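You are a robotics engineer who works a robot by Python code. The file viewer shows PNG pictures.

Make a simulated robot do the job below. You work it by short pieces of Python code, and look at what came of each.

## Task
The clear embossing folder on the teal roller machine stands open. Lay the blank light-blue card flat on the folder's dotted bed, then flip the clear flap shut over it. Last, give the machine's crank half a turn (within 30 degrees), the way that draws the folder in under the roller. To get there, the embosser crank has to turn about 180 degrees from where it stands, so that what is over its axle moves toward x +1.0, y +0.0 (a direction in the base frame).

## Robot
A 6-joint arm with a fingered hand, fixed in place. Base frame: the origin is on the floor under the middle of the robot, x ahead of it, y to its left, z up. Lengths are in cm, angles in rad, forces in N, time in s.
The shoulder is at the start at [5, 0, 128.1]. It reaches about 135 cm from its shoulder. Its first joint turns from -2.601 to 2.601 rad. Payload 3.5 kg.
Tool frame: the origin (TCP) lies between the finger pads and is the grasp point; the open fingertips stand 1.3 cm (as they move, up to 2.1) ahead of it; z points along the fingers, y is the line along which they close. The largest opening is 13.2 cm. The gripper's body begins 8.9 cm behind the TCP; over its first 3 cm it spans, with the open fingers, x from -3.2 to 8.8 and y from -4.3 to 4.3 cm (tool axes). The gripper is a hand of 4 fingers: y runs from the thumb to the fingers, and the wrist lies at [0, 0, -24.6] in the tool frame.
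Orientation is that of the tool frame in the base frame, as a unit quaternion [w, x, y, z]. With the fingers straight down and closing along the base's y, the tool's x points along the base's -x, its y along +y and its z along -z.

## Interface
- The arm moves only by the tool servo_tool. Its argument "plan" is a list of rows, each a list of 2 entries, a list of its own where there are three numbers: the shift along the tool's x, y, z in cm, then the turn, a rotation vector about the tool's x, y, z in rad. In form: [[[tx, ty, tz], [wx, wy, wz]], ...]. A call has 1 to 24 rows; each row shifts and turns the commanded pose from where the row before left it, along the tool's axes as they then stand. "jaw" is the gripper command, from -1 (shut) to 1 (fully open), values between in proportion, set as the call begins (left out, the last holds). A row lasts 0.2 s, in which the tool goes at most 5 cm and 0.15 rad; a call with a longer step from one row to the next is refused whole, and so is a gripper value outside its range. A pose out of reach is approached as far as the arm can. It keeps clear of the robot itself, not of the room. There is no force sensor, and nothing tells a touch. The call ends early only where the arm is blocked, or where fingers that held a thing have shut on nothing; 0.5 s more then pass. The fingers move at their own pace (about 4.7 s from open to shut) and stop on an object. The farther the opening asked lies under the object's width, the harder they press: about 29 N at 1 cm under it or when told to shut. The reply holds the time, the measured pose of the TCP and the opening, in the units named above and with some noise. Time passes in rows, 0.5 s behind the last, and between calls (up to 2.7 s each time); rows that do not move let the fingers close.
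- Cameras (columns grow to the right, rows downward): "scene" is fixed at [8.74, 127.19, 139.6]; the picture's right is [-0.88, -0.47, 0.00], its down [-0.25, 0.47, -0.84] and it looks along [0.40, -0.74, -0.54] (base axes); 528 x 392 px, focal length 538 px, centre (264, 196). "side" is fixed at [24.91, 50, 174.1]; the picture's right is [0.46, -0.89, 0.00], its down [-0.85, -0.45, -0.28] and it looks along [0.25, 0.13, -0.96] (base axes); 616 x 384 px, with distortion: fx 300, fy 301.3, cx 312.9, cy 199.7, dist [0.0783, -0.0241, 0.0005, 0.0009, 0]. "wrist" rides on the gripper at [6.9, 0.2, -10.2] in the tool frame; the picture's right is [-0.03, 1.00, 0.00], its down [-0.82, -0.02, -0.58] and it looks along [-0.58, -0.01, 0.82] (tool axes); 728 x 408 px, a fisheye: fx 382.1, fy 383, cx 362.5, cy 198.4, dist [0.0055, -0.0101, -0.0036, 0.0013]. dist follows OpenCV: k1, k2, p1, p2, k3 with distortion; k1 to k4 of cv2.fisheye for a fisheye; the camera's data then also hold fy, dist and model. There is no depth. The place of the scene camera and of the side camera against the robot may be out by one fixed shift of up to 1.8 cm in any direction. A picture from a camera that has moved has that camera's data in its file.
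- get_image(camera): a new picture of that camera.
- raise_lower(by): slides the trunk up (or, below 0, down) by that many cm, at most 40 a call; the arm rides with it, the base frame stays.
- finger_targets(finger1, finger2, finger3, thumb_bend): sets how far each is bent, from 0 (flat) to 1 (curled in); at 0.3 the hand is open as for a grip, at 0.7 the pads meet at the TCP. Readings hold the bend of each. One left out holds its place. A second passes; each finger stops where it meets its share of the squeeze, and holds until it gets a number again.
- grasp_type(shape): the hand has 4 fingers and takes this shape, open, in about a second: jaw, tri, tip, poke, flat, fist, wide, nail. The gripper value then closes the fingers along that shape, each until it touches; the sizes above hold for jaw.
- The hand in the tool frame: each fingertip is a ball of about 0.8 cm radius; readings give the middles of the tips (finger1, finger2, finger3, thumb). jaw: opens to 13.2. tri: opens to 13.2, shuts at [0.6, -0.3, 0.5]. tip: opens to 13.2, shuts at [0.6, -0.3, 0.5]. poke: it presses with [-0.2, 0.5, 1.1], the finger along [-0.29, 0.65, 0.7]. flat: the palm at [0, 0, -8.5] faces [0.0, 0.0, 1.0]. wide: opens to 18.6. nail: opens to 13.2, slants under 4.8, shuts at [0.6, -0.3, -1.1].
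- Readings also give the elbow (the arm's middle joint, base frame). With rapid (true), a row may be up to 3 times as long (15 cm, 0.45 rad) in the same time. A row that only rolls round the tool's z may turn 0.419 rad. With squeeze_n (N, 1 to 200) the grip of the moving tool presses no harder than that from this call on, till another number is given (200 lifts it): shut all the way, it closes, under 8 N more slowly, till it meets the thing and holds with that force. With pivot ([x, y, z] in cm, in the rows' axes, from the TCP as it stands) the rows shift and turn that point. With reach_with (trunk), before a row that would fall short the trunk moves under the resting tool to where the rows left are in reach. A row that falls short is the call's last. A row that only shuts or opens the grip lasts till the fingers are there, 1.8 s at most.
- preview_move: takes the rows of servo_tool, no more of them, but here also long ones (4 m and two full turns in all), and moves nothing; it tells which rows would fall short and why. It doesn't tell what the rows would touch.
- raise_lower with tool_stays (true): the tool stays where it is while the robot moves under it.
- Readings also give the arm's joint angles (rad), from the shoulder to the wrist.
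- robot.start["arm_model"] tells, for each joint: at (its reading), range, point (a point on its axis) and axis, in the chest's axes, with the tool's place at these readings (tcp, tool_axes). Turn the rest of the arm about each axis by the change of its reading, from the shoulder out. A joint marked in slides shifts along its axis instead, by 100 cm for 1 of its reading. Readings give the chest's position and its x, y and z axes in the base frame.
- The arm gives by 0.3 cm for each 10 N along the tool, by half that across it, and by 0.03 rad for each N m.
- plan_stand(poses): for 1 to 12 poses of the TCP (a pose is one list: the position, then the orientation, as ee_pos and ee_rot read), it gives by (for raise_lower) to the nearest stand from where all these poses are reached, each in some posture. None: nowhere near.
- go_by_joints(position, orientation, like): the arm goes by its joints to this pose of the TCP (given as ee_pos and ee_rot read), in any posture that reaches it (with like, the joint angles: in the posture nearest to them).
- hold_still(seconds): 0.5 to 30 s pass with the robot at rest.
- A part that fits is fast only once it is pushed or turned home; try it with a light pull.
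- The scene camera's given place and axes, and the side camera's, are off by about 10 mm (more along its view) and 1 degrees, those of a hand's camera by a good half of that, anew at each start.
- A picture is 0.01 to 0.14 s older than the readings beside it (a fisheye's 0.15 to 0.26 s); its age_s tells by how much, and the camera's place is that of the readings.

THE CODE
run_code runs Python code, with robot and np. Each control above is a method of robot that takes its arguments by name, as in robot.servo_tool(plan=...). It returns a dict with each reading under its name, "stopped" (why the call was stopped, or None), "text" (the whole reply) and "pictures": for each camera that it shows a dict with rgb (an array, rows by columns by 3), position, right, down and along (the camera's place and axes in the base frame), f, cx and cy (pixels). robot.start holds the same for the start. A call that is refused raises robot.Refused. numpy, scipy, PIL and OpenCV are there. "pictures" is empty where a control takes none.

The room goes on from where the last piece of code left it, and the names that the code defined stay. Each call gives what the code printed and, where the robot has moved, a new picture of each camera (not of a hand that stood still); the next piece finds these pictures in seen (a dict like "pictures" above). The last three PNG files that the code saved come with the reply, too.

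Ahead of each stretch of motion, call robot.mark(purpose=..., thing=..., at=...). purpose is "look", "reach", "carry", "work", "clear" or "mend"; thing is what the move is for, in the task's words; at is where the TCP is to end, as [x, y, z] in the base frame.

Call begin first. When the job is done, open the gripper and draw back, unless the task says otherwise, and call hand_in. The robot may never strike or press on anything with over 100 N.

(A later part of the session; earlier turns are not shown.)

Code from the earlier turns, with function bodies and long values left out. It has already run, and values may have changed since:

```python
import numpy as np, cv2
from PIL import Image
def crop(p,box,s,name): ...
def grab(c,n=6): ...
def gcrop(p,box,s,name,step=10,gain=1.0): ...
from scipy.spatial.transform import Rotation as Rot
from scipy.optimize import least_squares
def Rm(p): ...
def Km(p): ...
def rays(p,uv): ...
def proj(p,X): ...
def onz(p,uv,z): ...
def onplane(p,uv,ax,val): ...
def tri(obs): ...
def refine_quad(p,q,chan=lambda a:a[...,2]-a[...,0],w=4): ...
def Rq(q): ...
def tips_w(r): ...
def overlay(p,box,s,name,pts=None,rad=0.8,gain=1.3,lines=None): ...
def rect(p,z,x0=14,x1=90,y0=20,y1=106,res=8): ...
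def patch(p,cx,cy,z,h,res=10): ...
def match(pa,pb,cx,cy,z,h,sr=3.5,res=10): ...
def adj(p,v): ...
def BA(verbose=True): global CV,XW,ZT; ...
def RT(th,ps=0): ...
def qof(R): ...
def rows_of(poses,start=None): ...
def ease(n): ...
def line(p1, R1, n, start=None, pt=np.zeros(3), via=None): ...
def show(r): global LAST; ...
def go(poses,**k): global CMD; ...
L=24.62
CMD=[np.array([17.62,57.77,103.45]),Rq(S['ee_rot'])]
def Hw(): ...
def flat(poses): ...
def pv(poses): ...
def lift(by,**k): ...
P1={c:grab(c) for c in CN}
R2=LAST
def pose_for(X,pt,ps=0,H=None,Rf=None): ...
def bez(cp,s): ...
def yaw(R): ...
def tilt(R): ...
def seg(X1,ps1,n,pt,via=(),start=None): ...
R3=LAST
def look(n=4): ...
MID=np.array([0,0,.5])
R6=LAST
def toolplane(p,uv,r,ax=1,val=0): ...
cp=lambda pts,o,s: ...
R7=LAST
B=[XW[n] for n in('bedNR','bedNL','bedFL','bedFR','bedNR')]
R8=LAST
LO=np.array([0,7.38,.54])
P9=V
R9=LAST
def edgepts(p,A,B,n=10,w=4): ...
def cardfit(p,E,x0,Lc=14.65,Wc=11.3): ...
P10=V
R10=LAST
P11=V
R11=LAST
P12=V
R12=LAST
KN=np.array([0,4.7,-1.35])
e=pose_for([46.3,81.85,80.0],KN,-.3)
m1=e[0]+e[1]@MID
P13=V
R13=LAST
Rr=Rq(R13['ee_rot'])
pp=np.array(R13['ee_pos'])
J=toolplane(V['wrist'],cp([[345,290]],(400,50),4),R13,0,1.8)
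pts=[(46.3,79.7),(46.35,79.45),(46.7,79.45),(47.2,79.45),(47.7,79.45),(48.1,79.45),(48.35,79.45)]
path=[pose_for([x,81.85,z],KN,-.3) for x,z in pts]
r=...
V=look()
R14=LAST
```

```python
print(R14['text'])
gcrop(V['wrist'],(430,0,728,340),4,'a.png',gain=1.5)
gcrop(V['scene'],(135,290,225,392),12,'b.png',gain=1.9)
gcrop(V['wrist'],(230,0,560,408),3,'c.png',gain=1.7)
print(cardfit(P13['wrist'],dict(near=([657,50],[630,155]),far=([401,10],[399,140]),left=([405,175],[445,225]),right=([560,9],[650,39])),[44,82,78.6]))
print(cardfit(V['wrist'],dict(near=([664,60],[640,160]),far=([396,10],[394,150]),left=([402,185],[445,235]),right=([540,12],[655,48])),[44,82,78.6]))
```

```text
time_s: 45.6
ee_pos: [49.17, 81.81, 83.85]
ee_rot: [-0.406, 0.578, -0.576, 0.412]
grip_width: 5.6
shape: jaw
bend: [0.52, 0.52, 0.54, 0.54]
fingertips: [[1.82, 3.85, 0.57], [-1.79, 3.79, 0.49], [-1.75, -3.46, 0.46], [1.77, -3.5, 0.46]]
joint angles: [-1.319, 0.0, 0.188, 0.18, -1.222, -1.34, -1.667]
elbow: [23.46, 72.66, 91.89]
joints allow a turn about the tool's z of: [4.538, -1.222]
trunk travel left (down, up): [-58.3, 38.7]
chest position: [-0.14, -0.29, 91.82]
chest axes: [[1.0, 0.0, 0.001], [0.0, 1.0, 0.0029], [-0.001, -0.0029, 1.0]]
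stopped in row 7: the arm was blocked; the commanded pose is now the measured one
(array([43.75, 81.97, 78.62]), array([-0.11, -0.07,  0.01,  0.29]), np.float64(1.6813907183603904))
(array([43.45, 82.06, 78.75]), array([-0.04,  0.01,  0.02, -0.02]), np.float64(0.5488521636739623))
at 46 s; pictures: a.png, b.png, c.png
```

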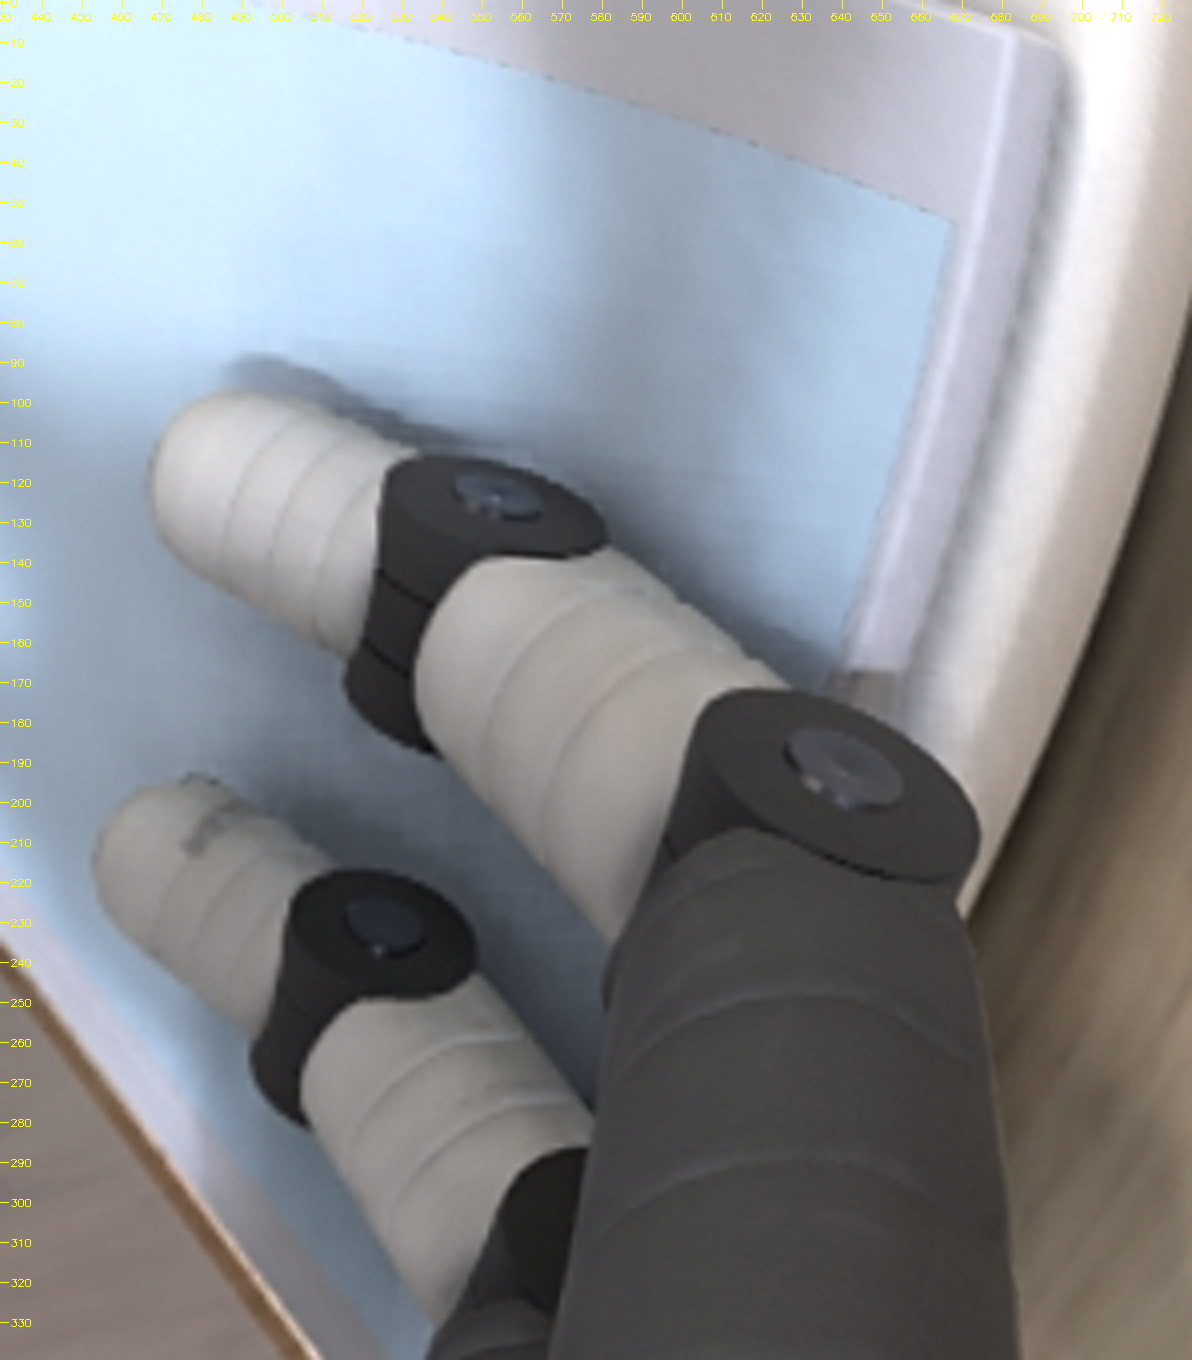

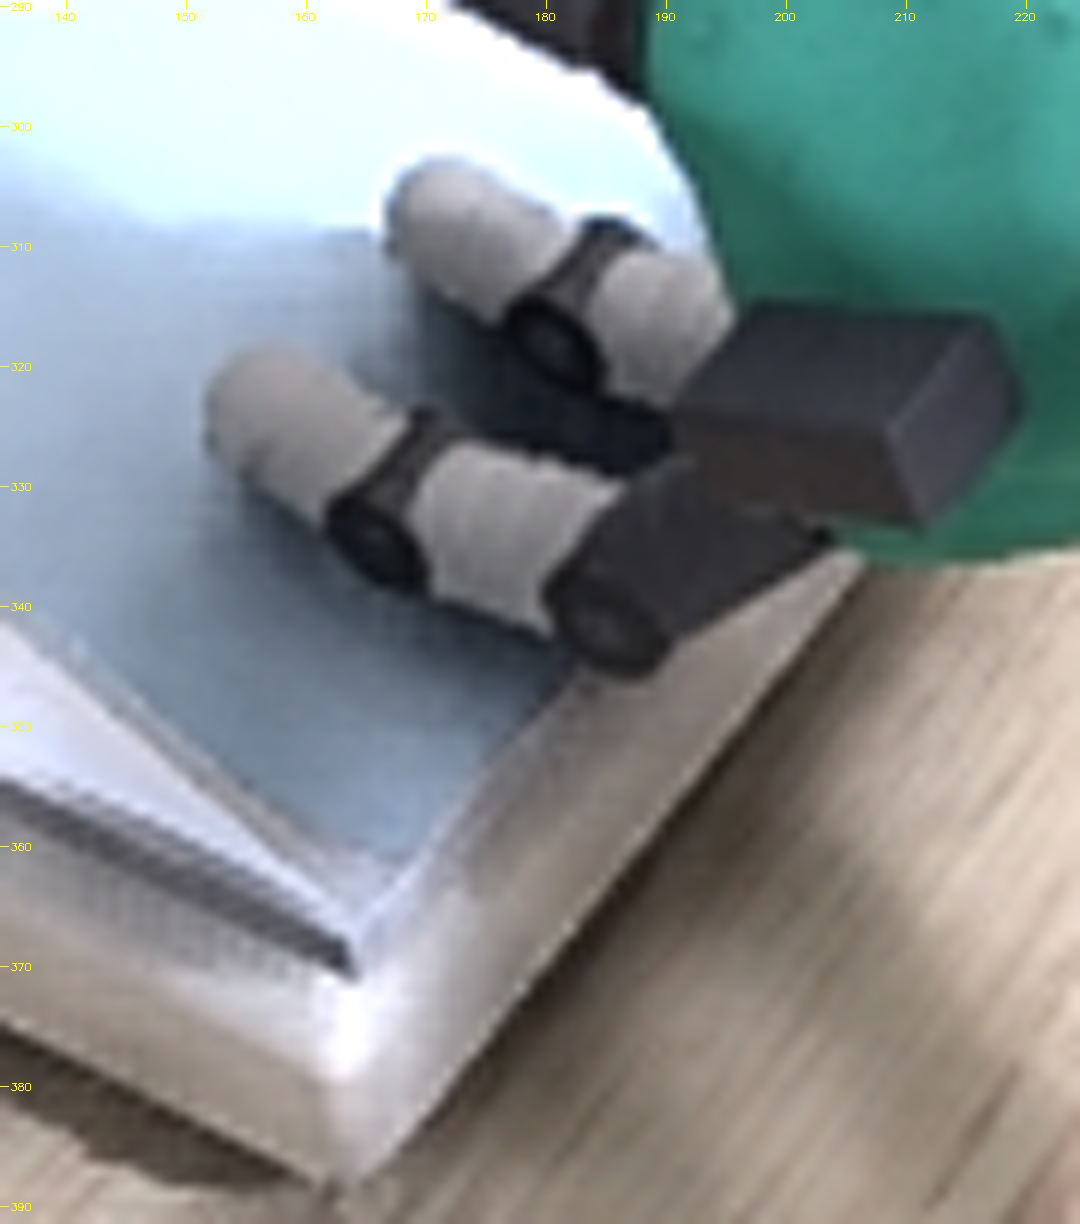

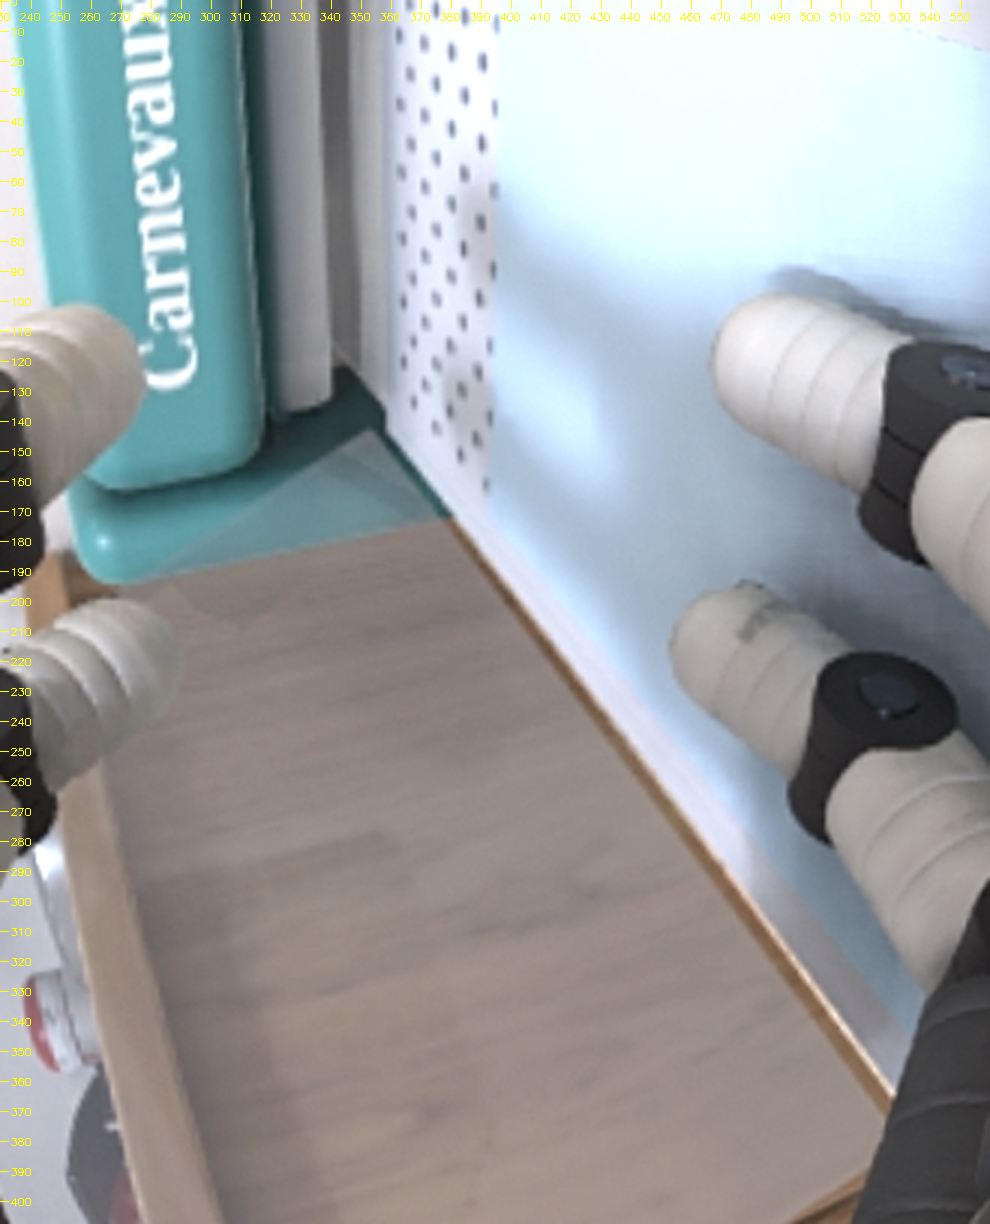

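```python
for n,r in dict(R2=R2,R3=R3,R6=R6,R7=R7,R8=R8,R9=R9,R10=R10,R11=R11,R12=R12,R13=R13,R14=R14).items():
    print(n,r['chest position'],r['chest axes'],r['elbow'],r['joint angles'],r['ee_pos'],round(tilt(Rq(r['ee_rot'])),2))
print(cardfit(P10['wrist'],dict(near=([589,25],[578,90]),far=([421,10],[417,110]),left=([428,145],[500,235]),right=([552,3],[585,12.5])),[44,82,78.6]))
print(cardfit(P11['wrist'],dict(near=([646,40],[630,115]),far=([450,10],[443,120]),left=([452,160],[530,255]),right=([570,6],[640,29])),[44,82,78.6]))
gcrop(P11['wrist'],(510,20,700,260),5,'a.png',gain=1.5)
gcrop(P9['scene'],(175,235,235,290),18,'b.png',gain=1.3)
gcrop(P1['scene'],(395,25,460,70),18,'c.png',gain=1.2)
```

```text
R2 [0.13, -0.06, 87.99] [[1.0, 0.0, 0.0], [0.0, 1.0, 0.0], [0.0, 0.0, 1.0]] [-0.28, 53.31, 88.27] [-1.67, 0.0, 0.082, 0.07, -0.976, -1.693, -1.492] [19.15, 62.04, 74.41] 33.82
R3 [0.12, -0.08, 88.0] [[1.0, 0.0, 0.0002], [0.0, 1.0, 0.0003], [-0.0002, -0.0003, 1.0]] [3.97, 52.5, 88.17] [-1.588, 0.0, 0.08, 0.068, -0.836, -1.62, -1.531] [22.16, 61.92, 71.62] 42.01
R6 [0.02, -0.01, 91.86] [[1.0, 0.0, 0.0], [0.0, 1.0, 0.0], [0.0, 0.0, 1.0]] [1.77, 63.92, 91.81] [-1.625, 0.0, 0.134, 0.124, -1.417, -1.649, -1.562] [25.29, 73.19, 88.01] 8.78
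R7 [0.02, -0.01, 91.86] [[1.0, 0.0, 0.0], [0.0, 1.0, 0.0], [0.0, 0.0, 1.0]] [16.66, 72.22, 91.72] [-1.412, 0.0, 0.182, 0.171, -1.258, -1.424, -1.621] [41.69, 82.11, 84.32] 17.65
R8 [0.02, -0.01, 91.86] [[1.0, 0.0, 0.0], [0.0, 1.0, 0.0], [0.0, 0.0, 1.0]] [18.22, 72.48, 91.82] [-1.388, 0.0, 0.183, 0.175, -1.014, -1.436, -1.655] [41.21, 81.8, 78.96] 31.62
R9 [0.02, 0.08, 92.0] [[1.0, 0.0, 0.0], [0.0, 1.0, 0.0], [0.0, 0.0, 1.0]] [14.33, 71.97, 91.96] [-1.443, 0.0, 0.178, 0.169, -1.346, -1.442, -1.6] [39.62, 82.13, 86.52] 12.86
R10 [-0.16, -0.27, 91.94] [[1.0, 0.0001, 0.0028], [-0.0001, 1.0, 0.0021], [-0.0028, -0.0021, 1.0]] [18.52, 72.35, 91.9] [-1.382, 0.0, 0.182, 0.173, -1.314, -1.386, -1.625] [44.29, 82.05, 85.88] 14.25
R11 [0.05, -0.11, 91.86] [[1.0, 0.0, 0.0002], [0.0, 1.0, 0.0002], [-0.0002, -0.0002, 1.0]] [20.06, 72.08, 91.69] [-1.365, 0.0, 0.183, 0.175, -1.363, -1.37, -1.616] [46.15, 81.8, 86.88] 11.71
R12 [0.02, -0.15, 91.86] [[1.0, 0.0, 0.0005], [0.0, 1.0, 0.0007], [-0.0005, -0.0007, 1.0]] [21.76, 72.33, 91.65] [-1.342, 0.0, 0.185, 0.176, -1.356, -1.346, -1.623] [48.19, 82.01, 86.86] 11.88
R13 [0.05, -0.1, 91.86] [[1.0, 0.0, 0.0001], [0.0, 1.0, 0.0001], [-0.0001, -0.0001, 1.0]] [22.76, 72.18, 91.67] [-1.326, 0.0, 0.187, 0.178, -1.239, -1.337, -1.649] [48.9, 82.12, 84.09] 18.53
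R14 [-0.14, -0.29, 91.82] [[1.0, 0.0, 0.001], [0.0, 1.0, 0.0029], [-0.001, -0.0029, 1.0]] [23.46, 72.66, 91.89] [-1.319, 0.0, 0.188, 0.18, -1.222, -1.34, -1.667] [49.17, 81.81, 83.85] 19.34
(array([43.6 , 82.19, 78.6 ]), array([ 0.18, -0.01,  0.31,  0.32]), np.float64(1.8778124017211655))
(array([43.72, 82.16, 78.59]), array([ 0.09,  0.  ,  0.  , -0.  ]), np.float64(0.7362074583264799))
at 46 s; pictures: a.png, b.png, c.png
```

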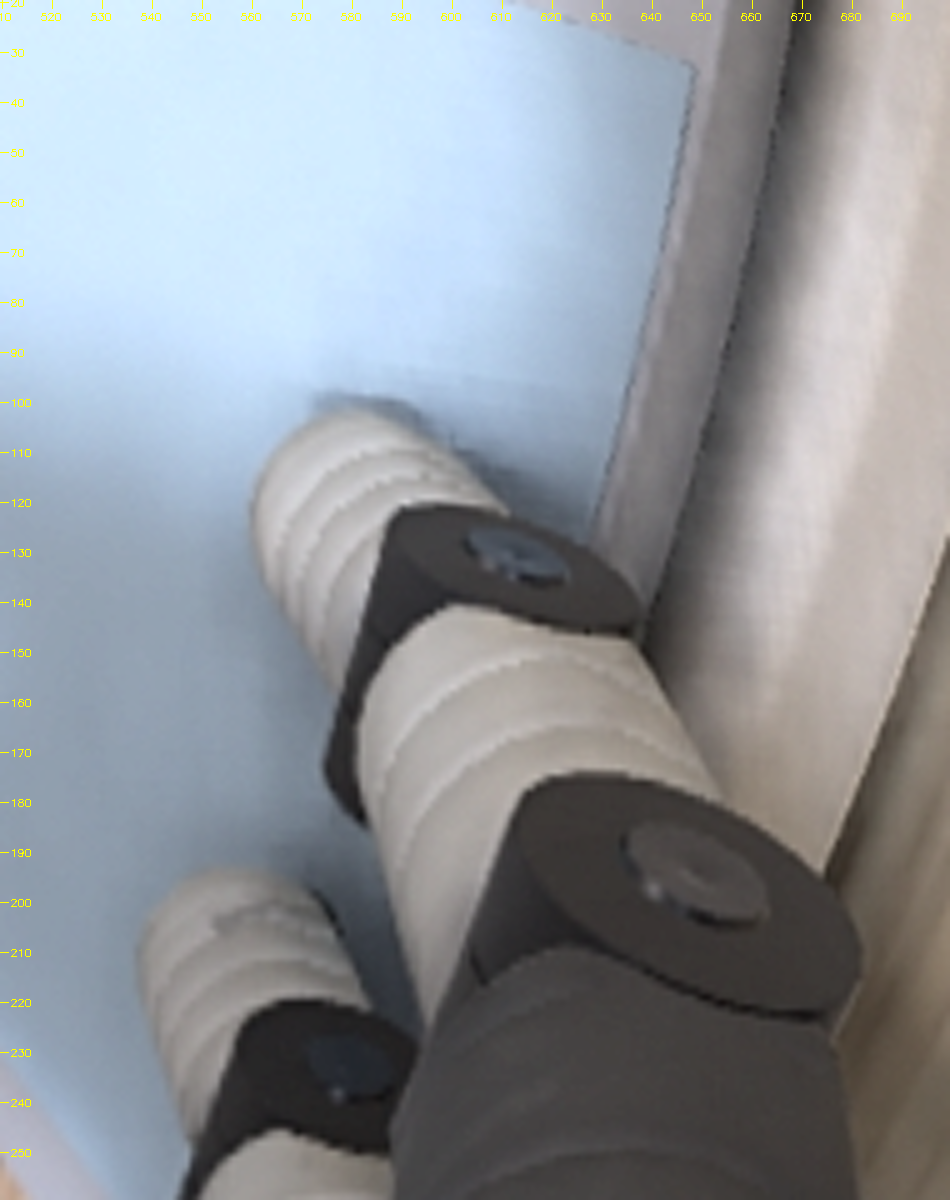

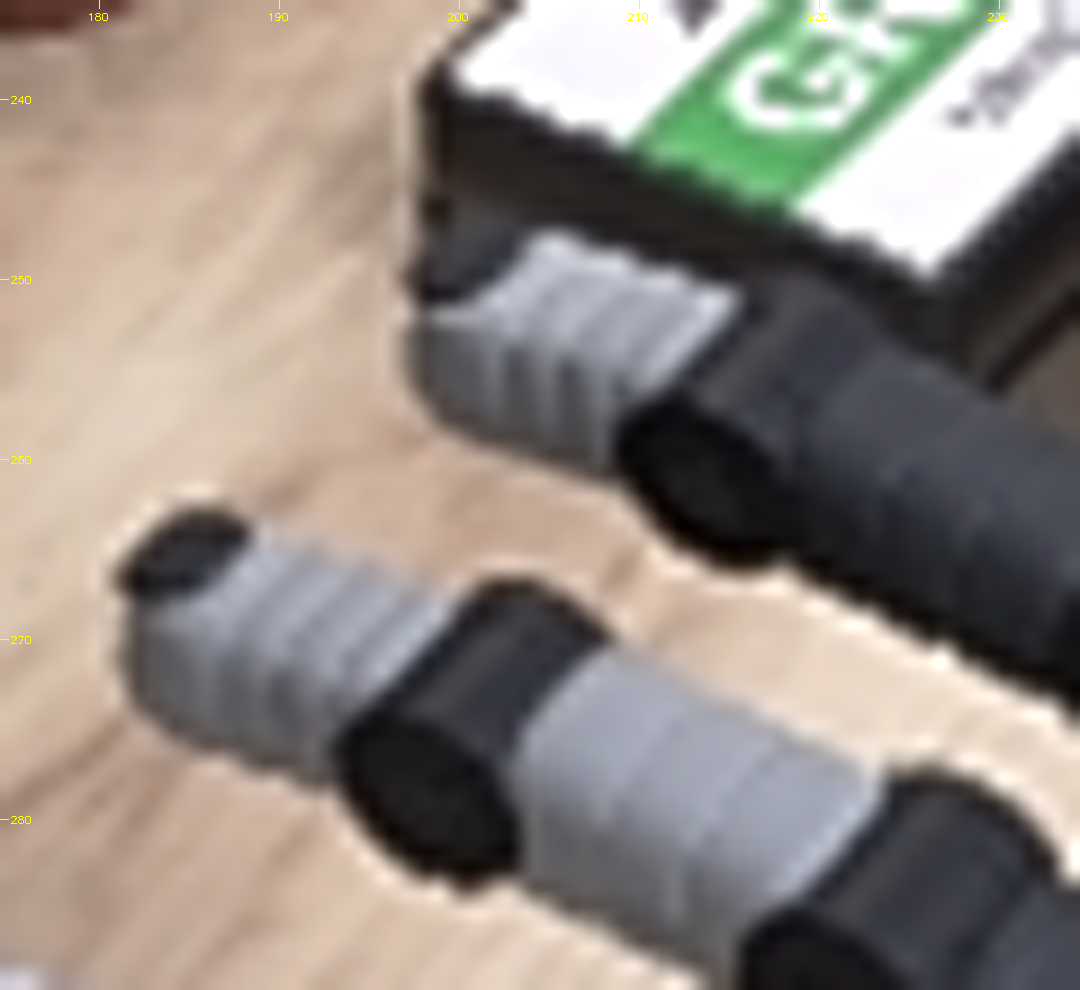

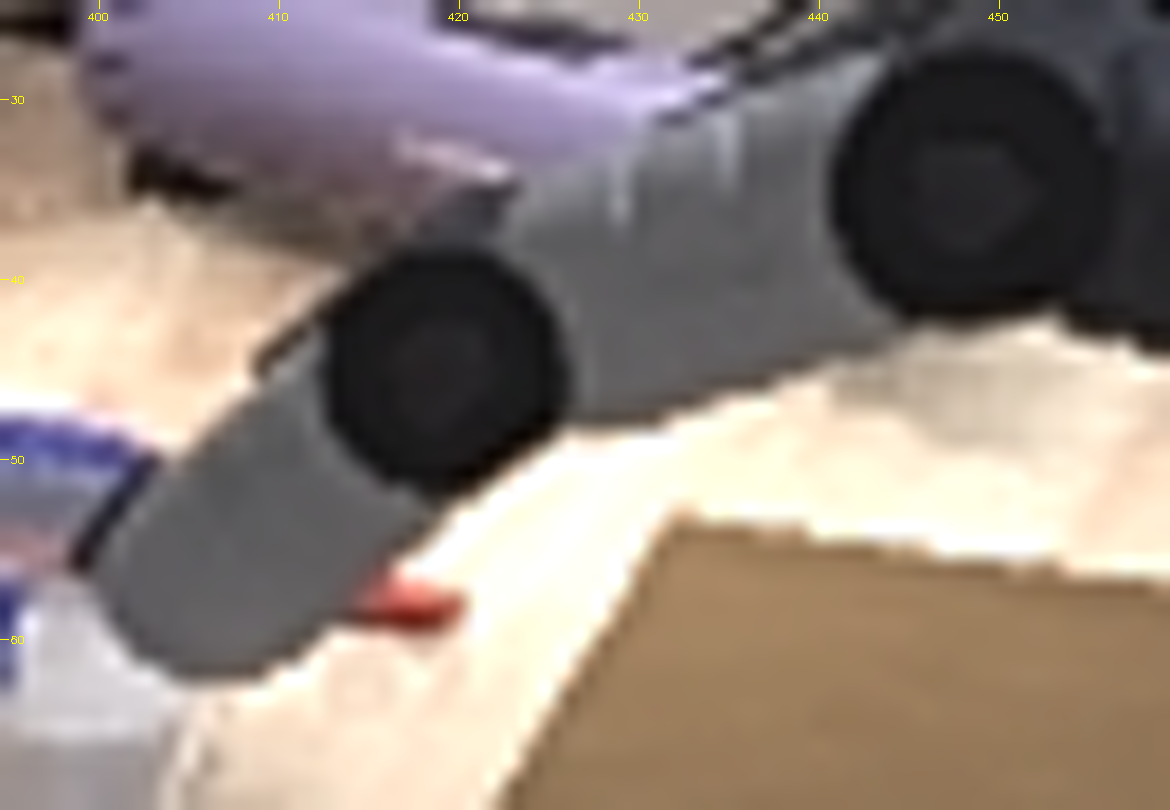

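```python
HH=91.87
def Hw(): return HH
CMD=[np.array(R14['ee_pos']),Rq(R14['ee_rot'])]
print('H of measured',(CMD[0]-L*CMD[1][:,2])[2])
path=[pose_for([46.2,81.85,z],KN,-.3) for z in(80.25,80.9)]
if pv(path):
    robot.mark(purpose='mend',thing='light-blue card',at=pose_for([42.8,81.85,79.5],LO,0)[0].tolist())
    r=go(path); print(tips_w(r),r['chest axes'])
V=look(); P15=V; R15=LAST
def twin(p,r,uv1,uv2,sep=3.6):
    R=Rq(r['ee_rot']); pp=np.array(r['ee_pos'])
    o=least_squares(lambda v:np.r_[proj(p,pp+R@(v+[sep/2,0,0]))[0]-uv1,proj(p,pp+R@(v-[sep/2,0,0]))[0]-uv2],[0,7,.5]); return o.x,pp+R@o.x,o.fun
print(twin(P9['wrist'],R9,(585.5,124),(561,213.5)))
print(twin(P10['wrist'],R10,(571.5,122),(548.5,211)))
print(twin(P11['wrist'],R11,(581.5,123.5),(557.5,212.5)))
```

```text
H of measured 92.00252648834513
max step 0.74 0.031 every row is in reach
fingertips at the last pose, as now bent (base frame): [[48.0, 80.4, 81.1], [48.0, 84.0, 81.1], [49.9, 84.0, 88.1], [49.9, 80.4, 88.1]]
t 48.6 stop None pos [48.42, 82.25, 84.84] err [-0.38  0.41 -0.2 ] roterr deg [-0.01  0.69  0.19] w 6.17 bend [0.46, 0.46, 0.54, 0.54] 
 tips [[1.82, 4.61, 0.48], [-1.81, 4.68, 0.58], [-1.75, -3.46, 0.46], [1.77, -3.5, 0.46]] 
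 q [-1.333, 0.0, 0.187, 0.178, -1.271, -1.346, -1.639]
[[47.54 80.43 80.29]
 [47.63 84.06 80.19]
 [49.86 84.   88.02]
 [49.87 80.48 88.06]] [[1.0, 0.0, 0.0001], [0.0, 1.0, 0.0003], [-0.0001, -0.0003, 1.0]]
(array([ 0.43,  7.3 , -0.19]), array([37.81, 81.68, 79.45]), array([ 0.44,  0.11, -0.49, -0.16]))
(array([0.15, 6.68, 0.07]), array([42.72, 81.86, 79.39]), array([ 0.21,  0.05, -0.24, -0.07]))
(array([-0.01,  7.29,  0.11]), array([44.78, 81.79, 79.72]), array([ 0.43,  0.1 , -0.48, -0.15]))
at 49 s; pictures: scene, wrist, side
```

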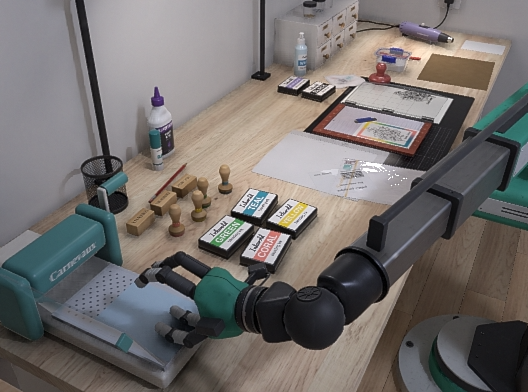

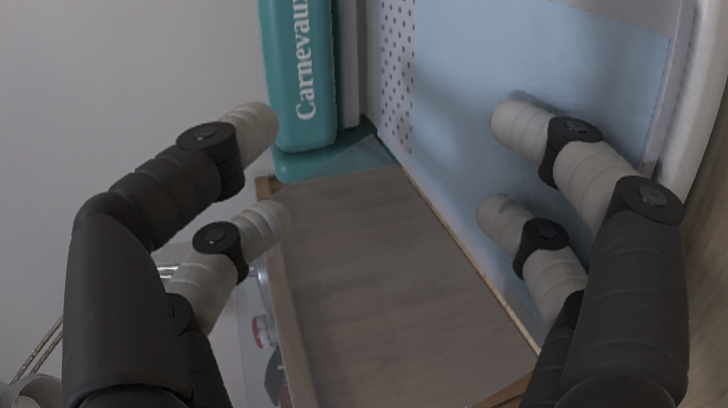

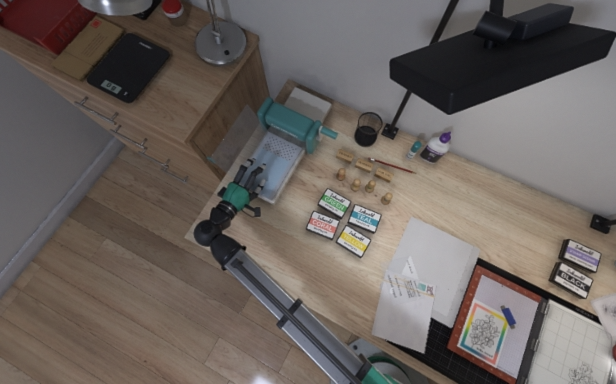

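```python
for dz in(-.6,-.3,-.2,-.1,-.05,0,.05,.1,.2,.3,.6):
    print(dz,robot.preview_move(plan=[[(CMD[1].T@[0,0,dz]).tolist(),[0,0,0]]])['text'][:110].replace('\n',' '))
# recover the commanded pose from long previews
key='fingertips at the last pose, as now bent (base frame)'
ft=np.array(LAST['fingertips']); A=[];Bv=[]
rng=np.random.default_rng(0)
for i in range(14):
    t=rng.uniform(-40,40,3); o=np.array(robot.preview_move(plan=[[t.tolist(),[0,0,0]]])[key]); A+=list(ft+t);Bv+=list(o)
A=np.array(A);Bv=np.array(Bv); Rr,_=Rot.align_vectors(Bv-Bv.mean(0),A-A.mean(0)); Rr=Rr.as_matrix(); pp=Bv.mean(0)-Rr@A.mean(0)
print(pp,CMD[0],np.degrees(Rot.from_matrix(Rr@CMD[1].T).as_rotvec()),np.abs(pp+A@Rr.T-Bv).max(),(pp-L*Rr[:,2])[2])
```

```text
-0.6 would fall short: row 1 (row 1: the arm can't take that pose from this posture; short by 0.7 cm and 0.0 rad; n
-0.3 would fall short: row 1 (row 1: the arm can't take that pose from this posture; short by 0.4 cm and 0.0 rad; n
-0.2 every row is in reach fingertips at the last pose, as now bent (base frame): [[47.7, 80.4, 80.5], [47.7, 84.0,
-0.1 every row is in reach fingertips at the last pose, as now bent (base frame): [[47.7, 80.4, 80.6], [47.7, 84.0,
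-0.05 every row is in reach fingertips at the last pose, as now bent (base frame): [[47.7, 80.4, 80.6], [47.7, 84.0,
0 every row is in reach fingertips at the last pose, as now bent (base frame): [[47.7, 80.4, 80.7], [47.7, 84.0,
0.05 every row is in reach fingertips at the last pose, as now bent (base frame): [[47.7, 80.4, 80.7], [47.7, 84.0,
0.1 every row is in reach fingertips at the last pose, as now bent (base frame): [[47.7, 80.4, 80.8], [47.7, 84.0,
0.2 every row is in reach fingertips at the last pose, as now bent (base frame): [[47.7, 80.4, 80.9], [47.7, 84.0,
0.3 every row is in reach fingertips at the last pose, as now bent (base frame): [[47.7, 80.4, 81.0], [47.7, 84.0,
0.6 would fall short: row 1 (row 1: the arm can't take that pose from this posture; short by 0.4 cm and 0.0 rad; n
[48.47 82.17 85.04] [48.8  81.84 85.04] [0.04 0.02 0.23] 0.263439008430268 91.88019386359568
at 49 s; pictures: scene, wrist, side
```

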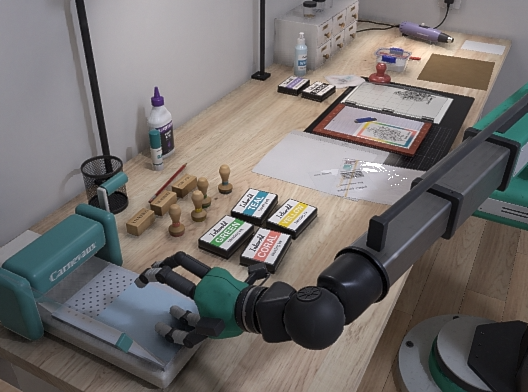

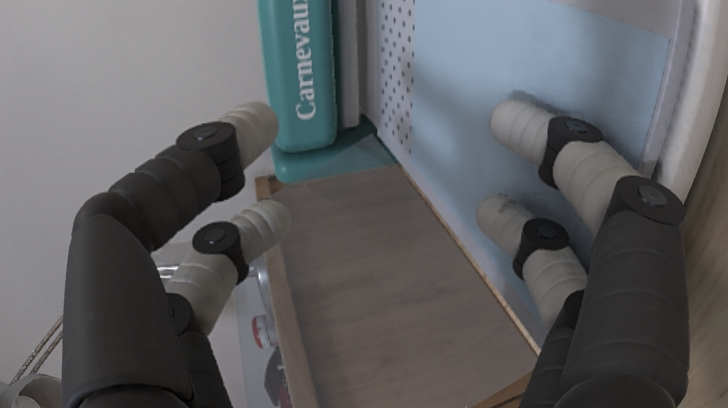

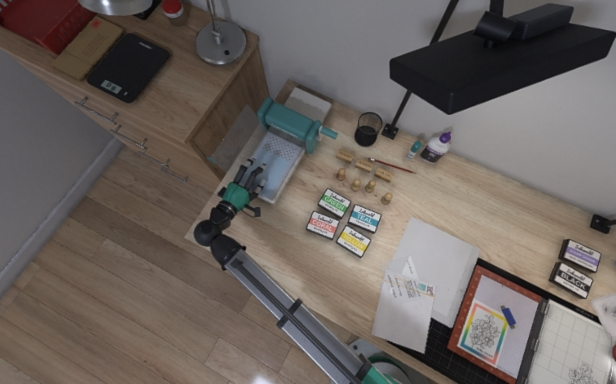

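```python
CMD=[pp,Rr]
path=[pose_for([x,82.05,z],LO,0) for x,z in[(46.9,78.5),(46.6,79.3),(46.1,79.9)]]
if pv(path):
    r=go(path); print(tips_w(r),r['chest axes'])
    path=seg([43.0,82.05,80.0],0,11,LO,via=[[44.6,82.05,80.9],[42.7,82.05,80.9]])
    if pv(path): r=go(path,jaw=1); print(tips_w(r),r['chest axes'])
V=look(); P16=V; R16=LAST
gcrop(V['wrist'],(490,0,680,310),4,'a.png',gain=1.5)
overlay(V['scene'],(140,280,240,392),10,'b.png',tips_w(r),gain=1.6)
```

```text
max step 1.01 0.035 every row is in reach
fingertips at the last pose, as now bent (base frame): [[46.6, 80.2, 82.9], [46.6, 83.8, 82.7], [48.0, 83.8, 90.4], [48.0, 80.2, 90.4]]
t 50.1 stop None pos [46.94, 82.13, 87.14] err [-0.01  0.08 -0.11] roterr deg [ 0.04  0.26 -0.18] w 5.33 bend [0.54, 0.54, 0.54, 0.54] 
 tips [[1.83, 3.53, 0.52], [-1.78, 3.43, 0.47], [-1.75, -3.46, 0.46], [1.77, -3.5, 0.46]] 
 q [-1.358, 0.0, 0.185, 0.176, -1.374, -1.363, -1.609]
[[46.77 80.3  83.57]
 [46.75 83.91 83.68]
 [48.06 83.87 90.45]
 [48.06 80.35 90.49]] [[1.0, 0.0, 0.0], [0.0, 1.0, 0.0001], [0.0, -0.0001, 1.0]]
max step 0.57 0.008 every row is in reach
fingertips at the last pose, as now bent (base frame): [[43.6, 80.3, 83.7], [43.6, 83.9, 83.7], [44.9, 83.9, 90.5], [44.9, 80.3, 90.5]]
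t 52.6 stop None pos [43.81, 82.09, 87.19] err [-0.01  0.04 -0.16] roterr deg [0.06 0.05 0.05] w 13.03 bend [0.3, 0.3, 0.3, 0.31] 
 tips [[1.85, 7.54, 0.55], [-1.8, 7.41, 0.5], [-1.78, -7.4, 0.46], [1.84, -7.41, 0.52]] 
 q [-1.396, 0.0, 0.182, 0.173, -1.382, -1.398, -1.6]
[[42.96 80.25 79.68]
 [42.93 83.9  79.82]
 [45.62 83.86 94.38]
 [45.69 80.24 94.38]] [[1.0, 0.0, 0.0], [0.0, 1.0, 0.0], [0.0, 0.0, 1.0]]
at 53 s; pictures: scene, wrist, side, a.png, b.png
```

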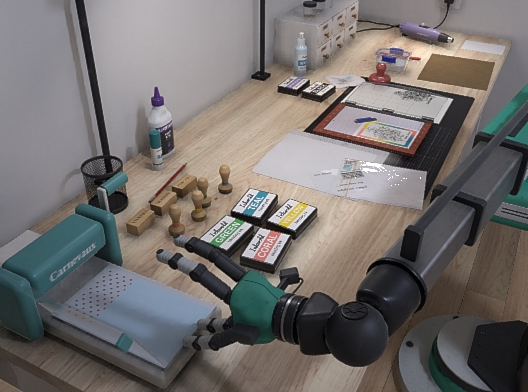

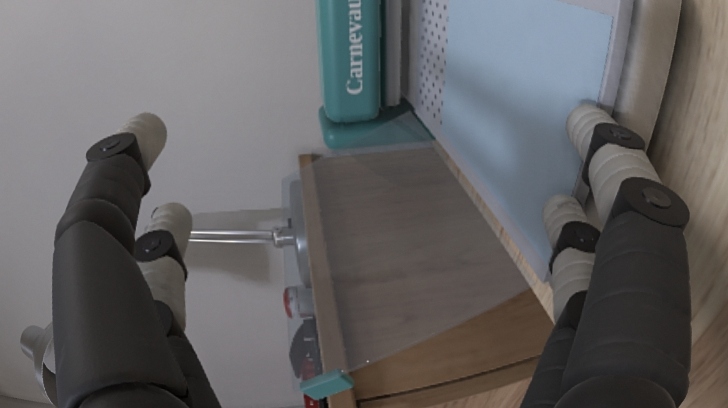

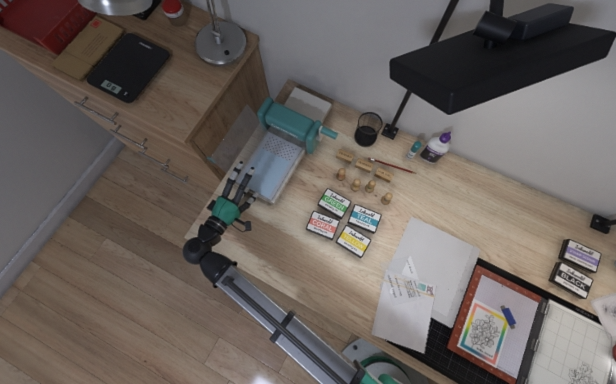

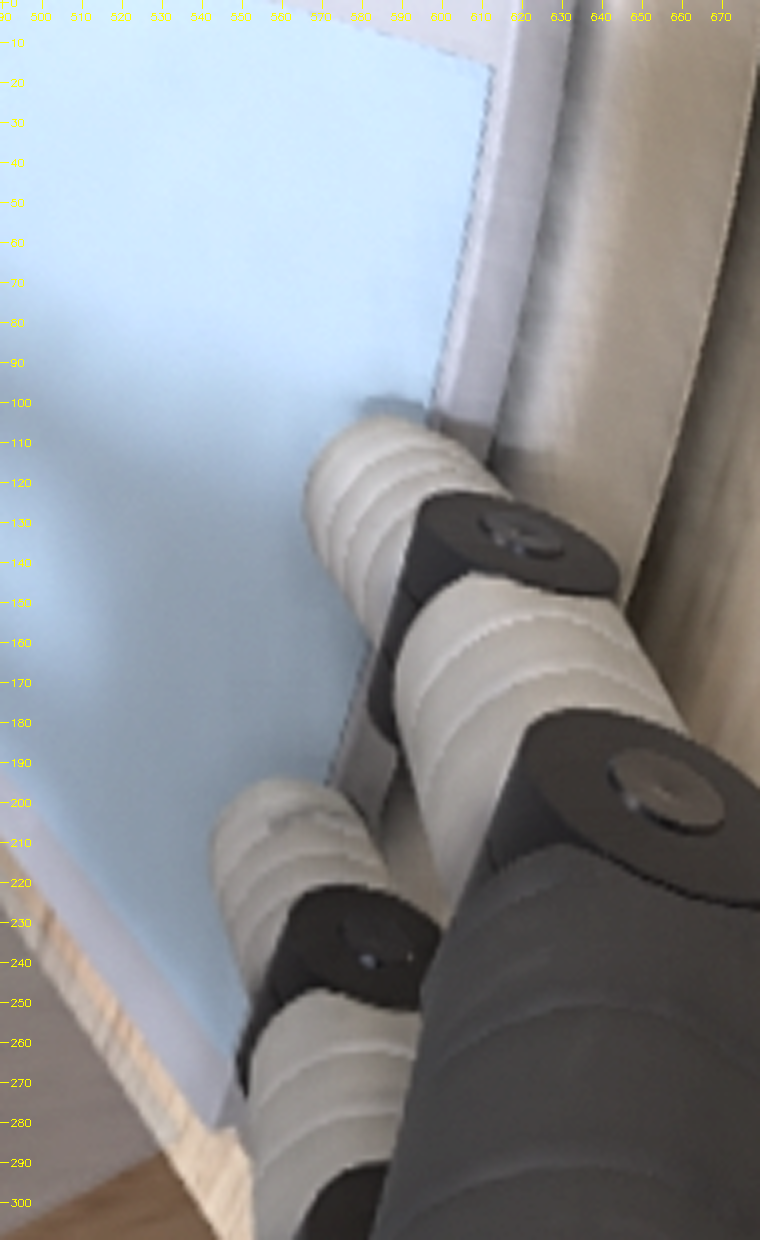

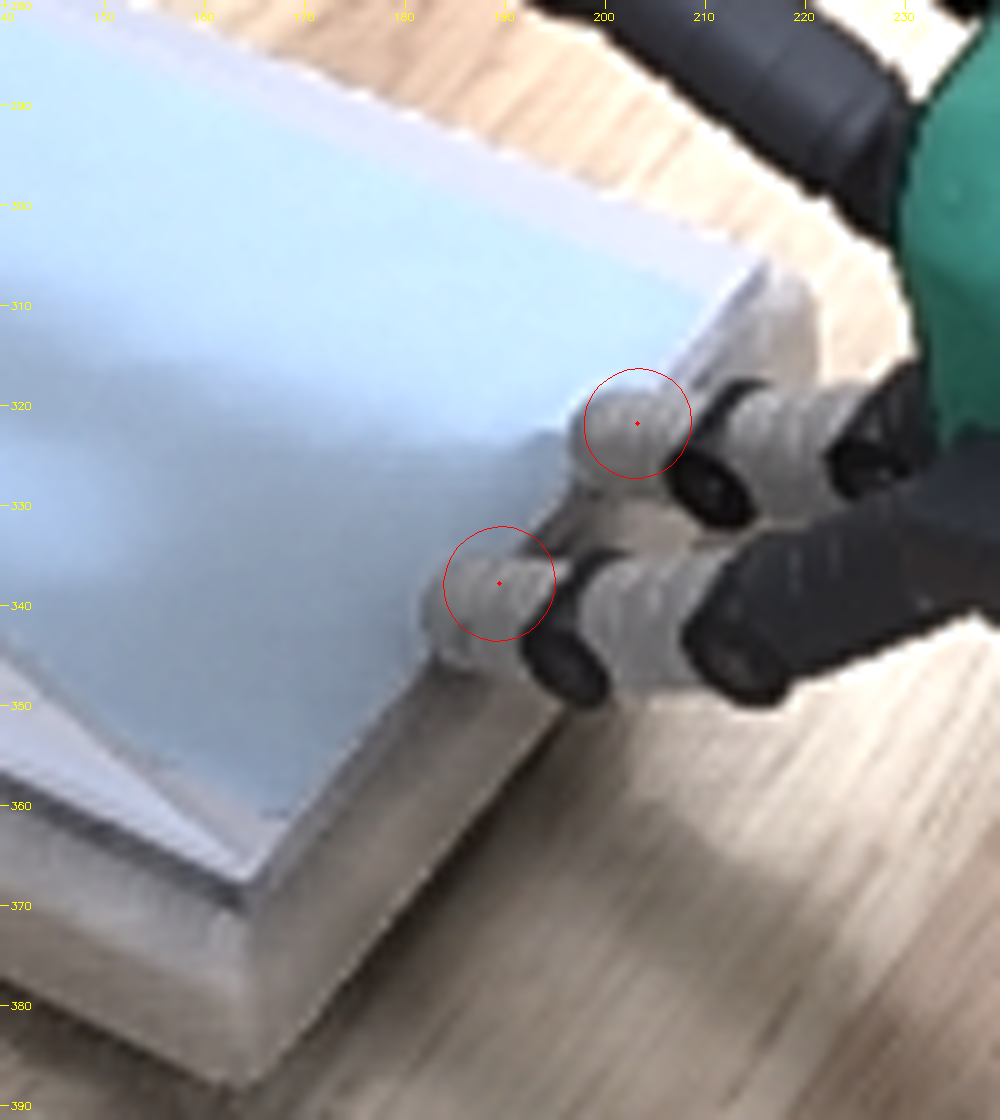

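```python
def pair(items,name):
    ims=[]
    for p,box,s,g in items: gcrop(p,box,s,'t.png',gain=g,step=5 if s>11 else 10); ims.append(np.array(Image.open('t.png')))
    Image.fromarray(np.hstack(ims)).save(name)
pair([(P10['wrist'],(535,70,615,180),10,1.5),(P16['wrist'],(550,70,630,180),10,1.5)],'a.png')
pair([(P10['scene'],(158,300,218,375),13,1.6),(P16['scene'],(160,301,220,376),13,1.6)],'b.png')
pair([(P10['side'],(240,175,280,210),20,1.4),(P16['side'],(240,175,280,210),20,1.4)],'c.png')
import os; os.remove('t.png')
print(cardfit(V['wrist'],dict(near=([611,25],[600,90]),far=([447,10],[442,110]),left=([452,145],[520,235]),right=([576,5],[607,14.5])),[44,82,78.6]))
```

```text
(array([43.42, 82.15, 78.71]), array([-0.03, -0.02, -0.01,  0.13]), np.float64(0.9041573226524335))
at 53 s; pictures: a.png, b.png, c.png
```

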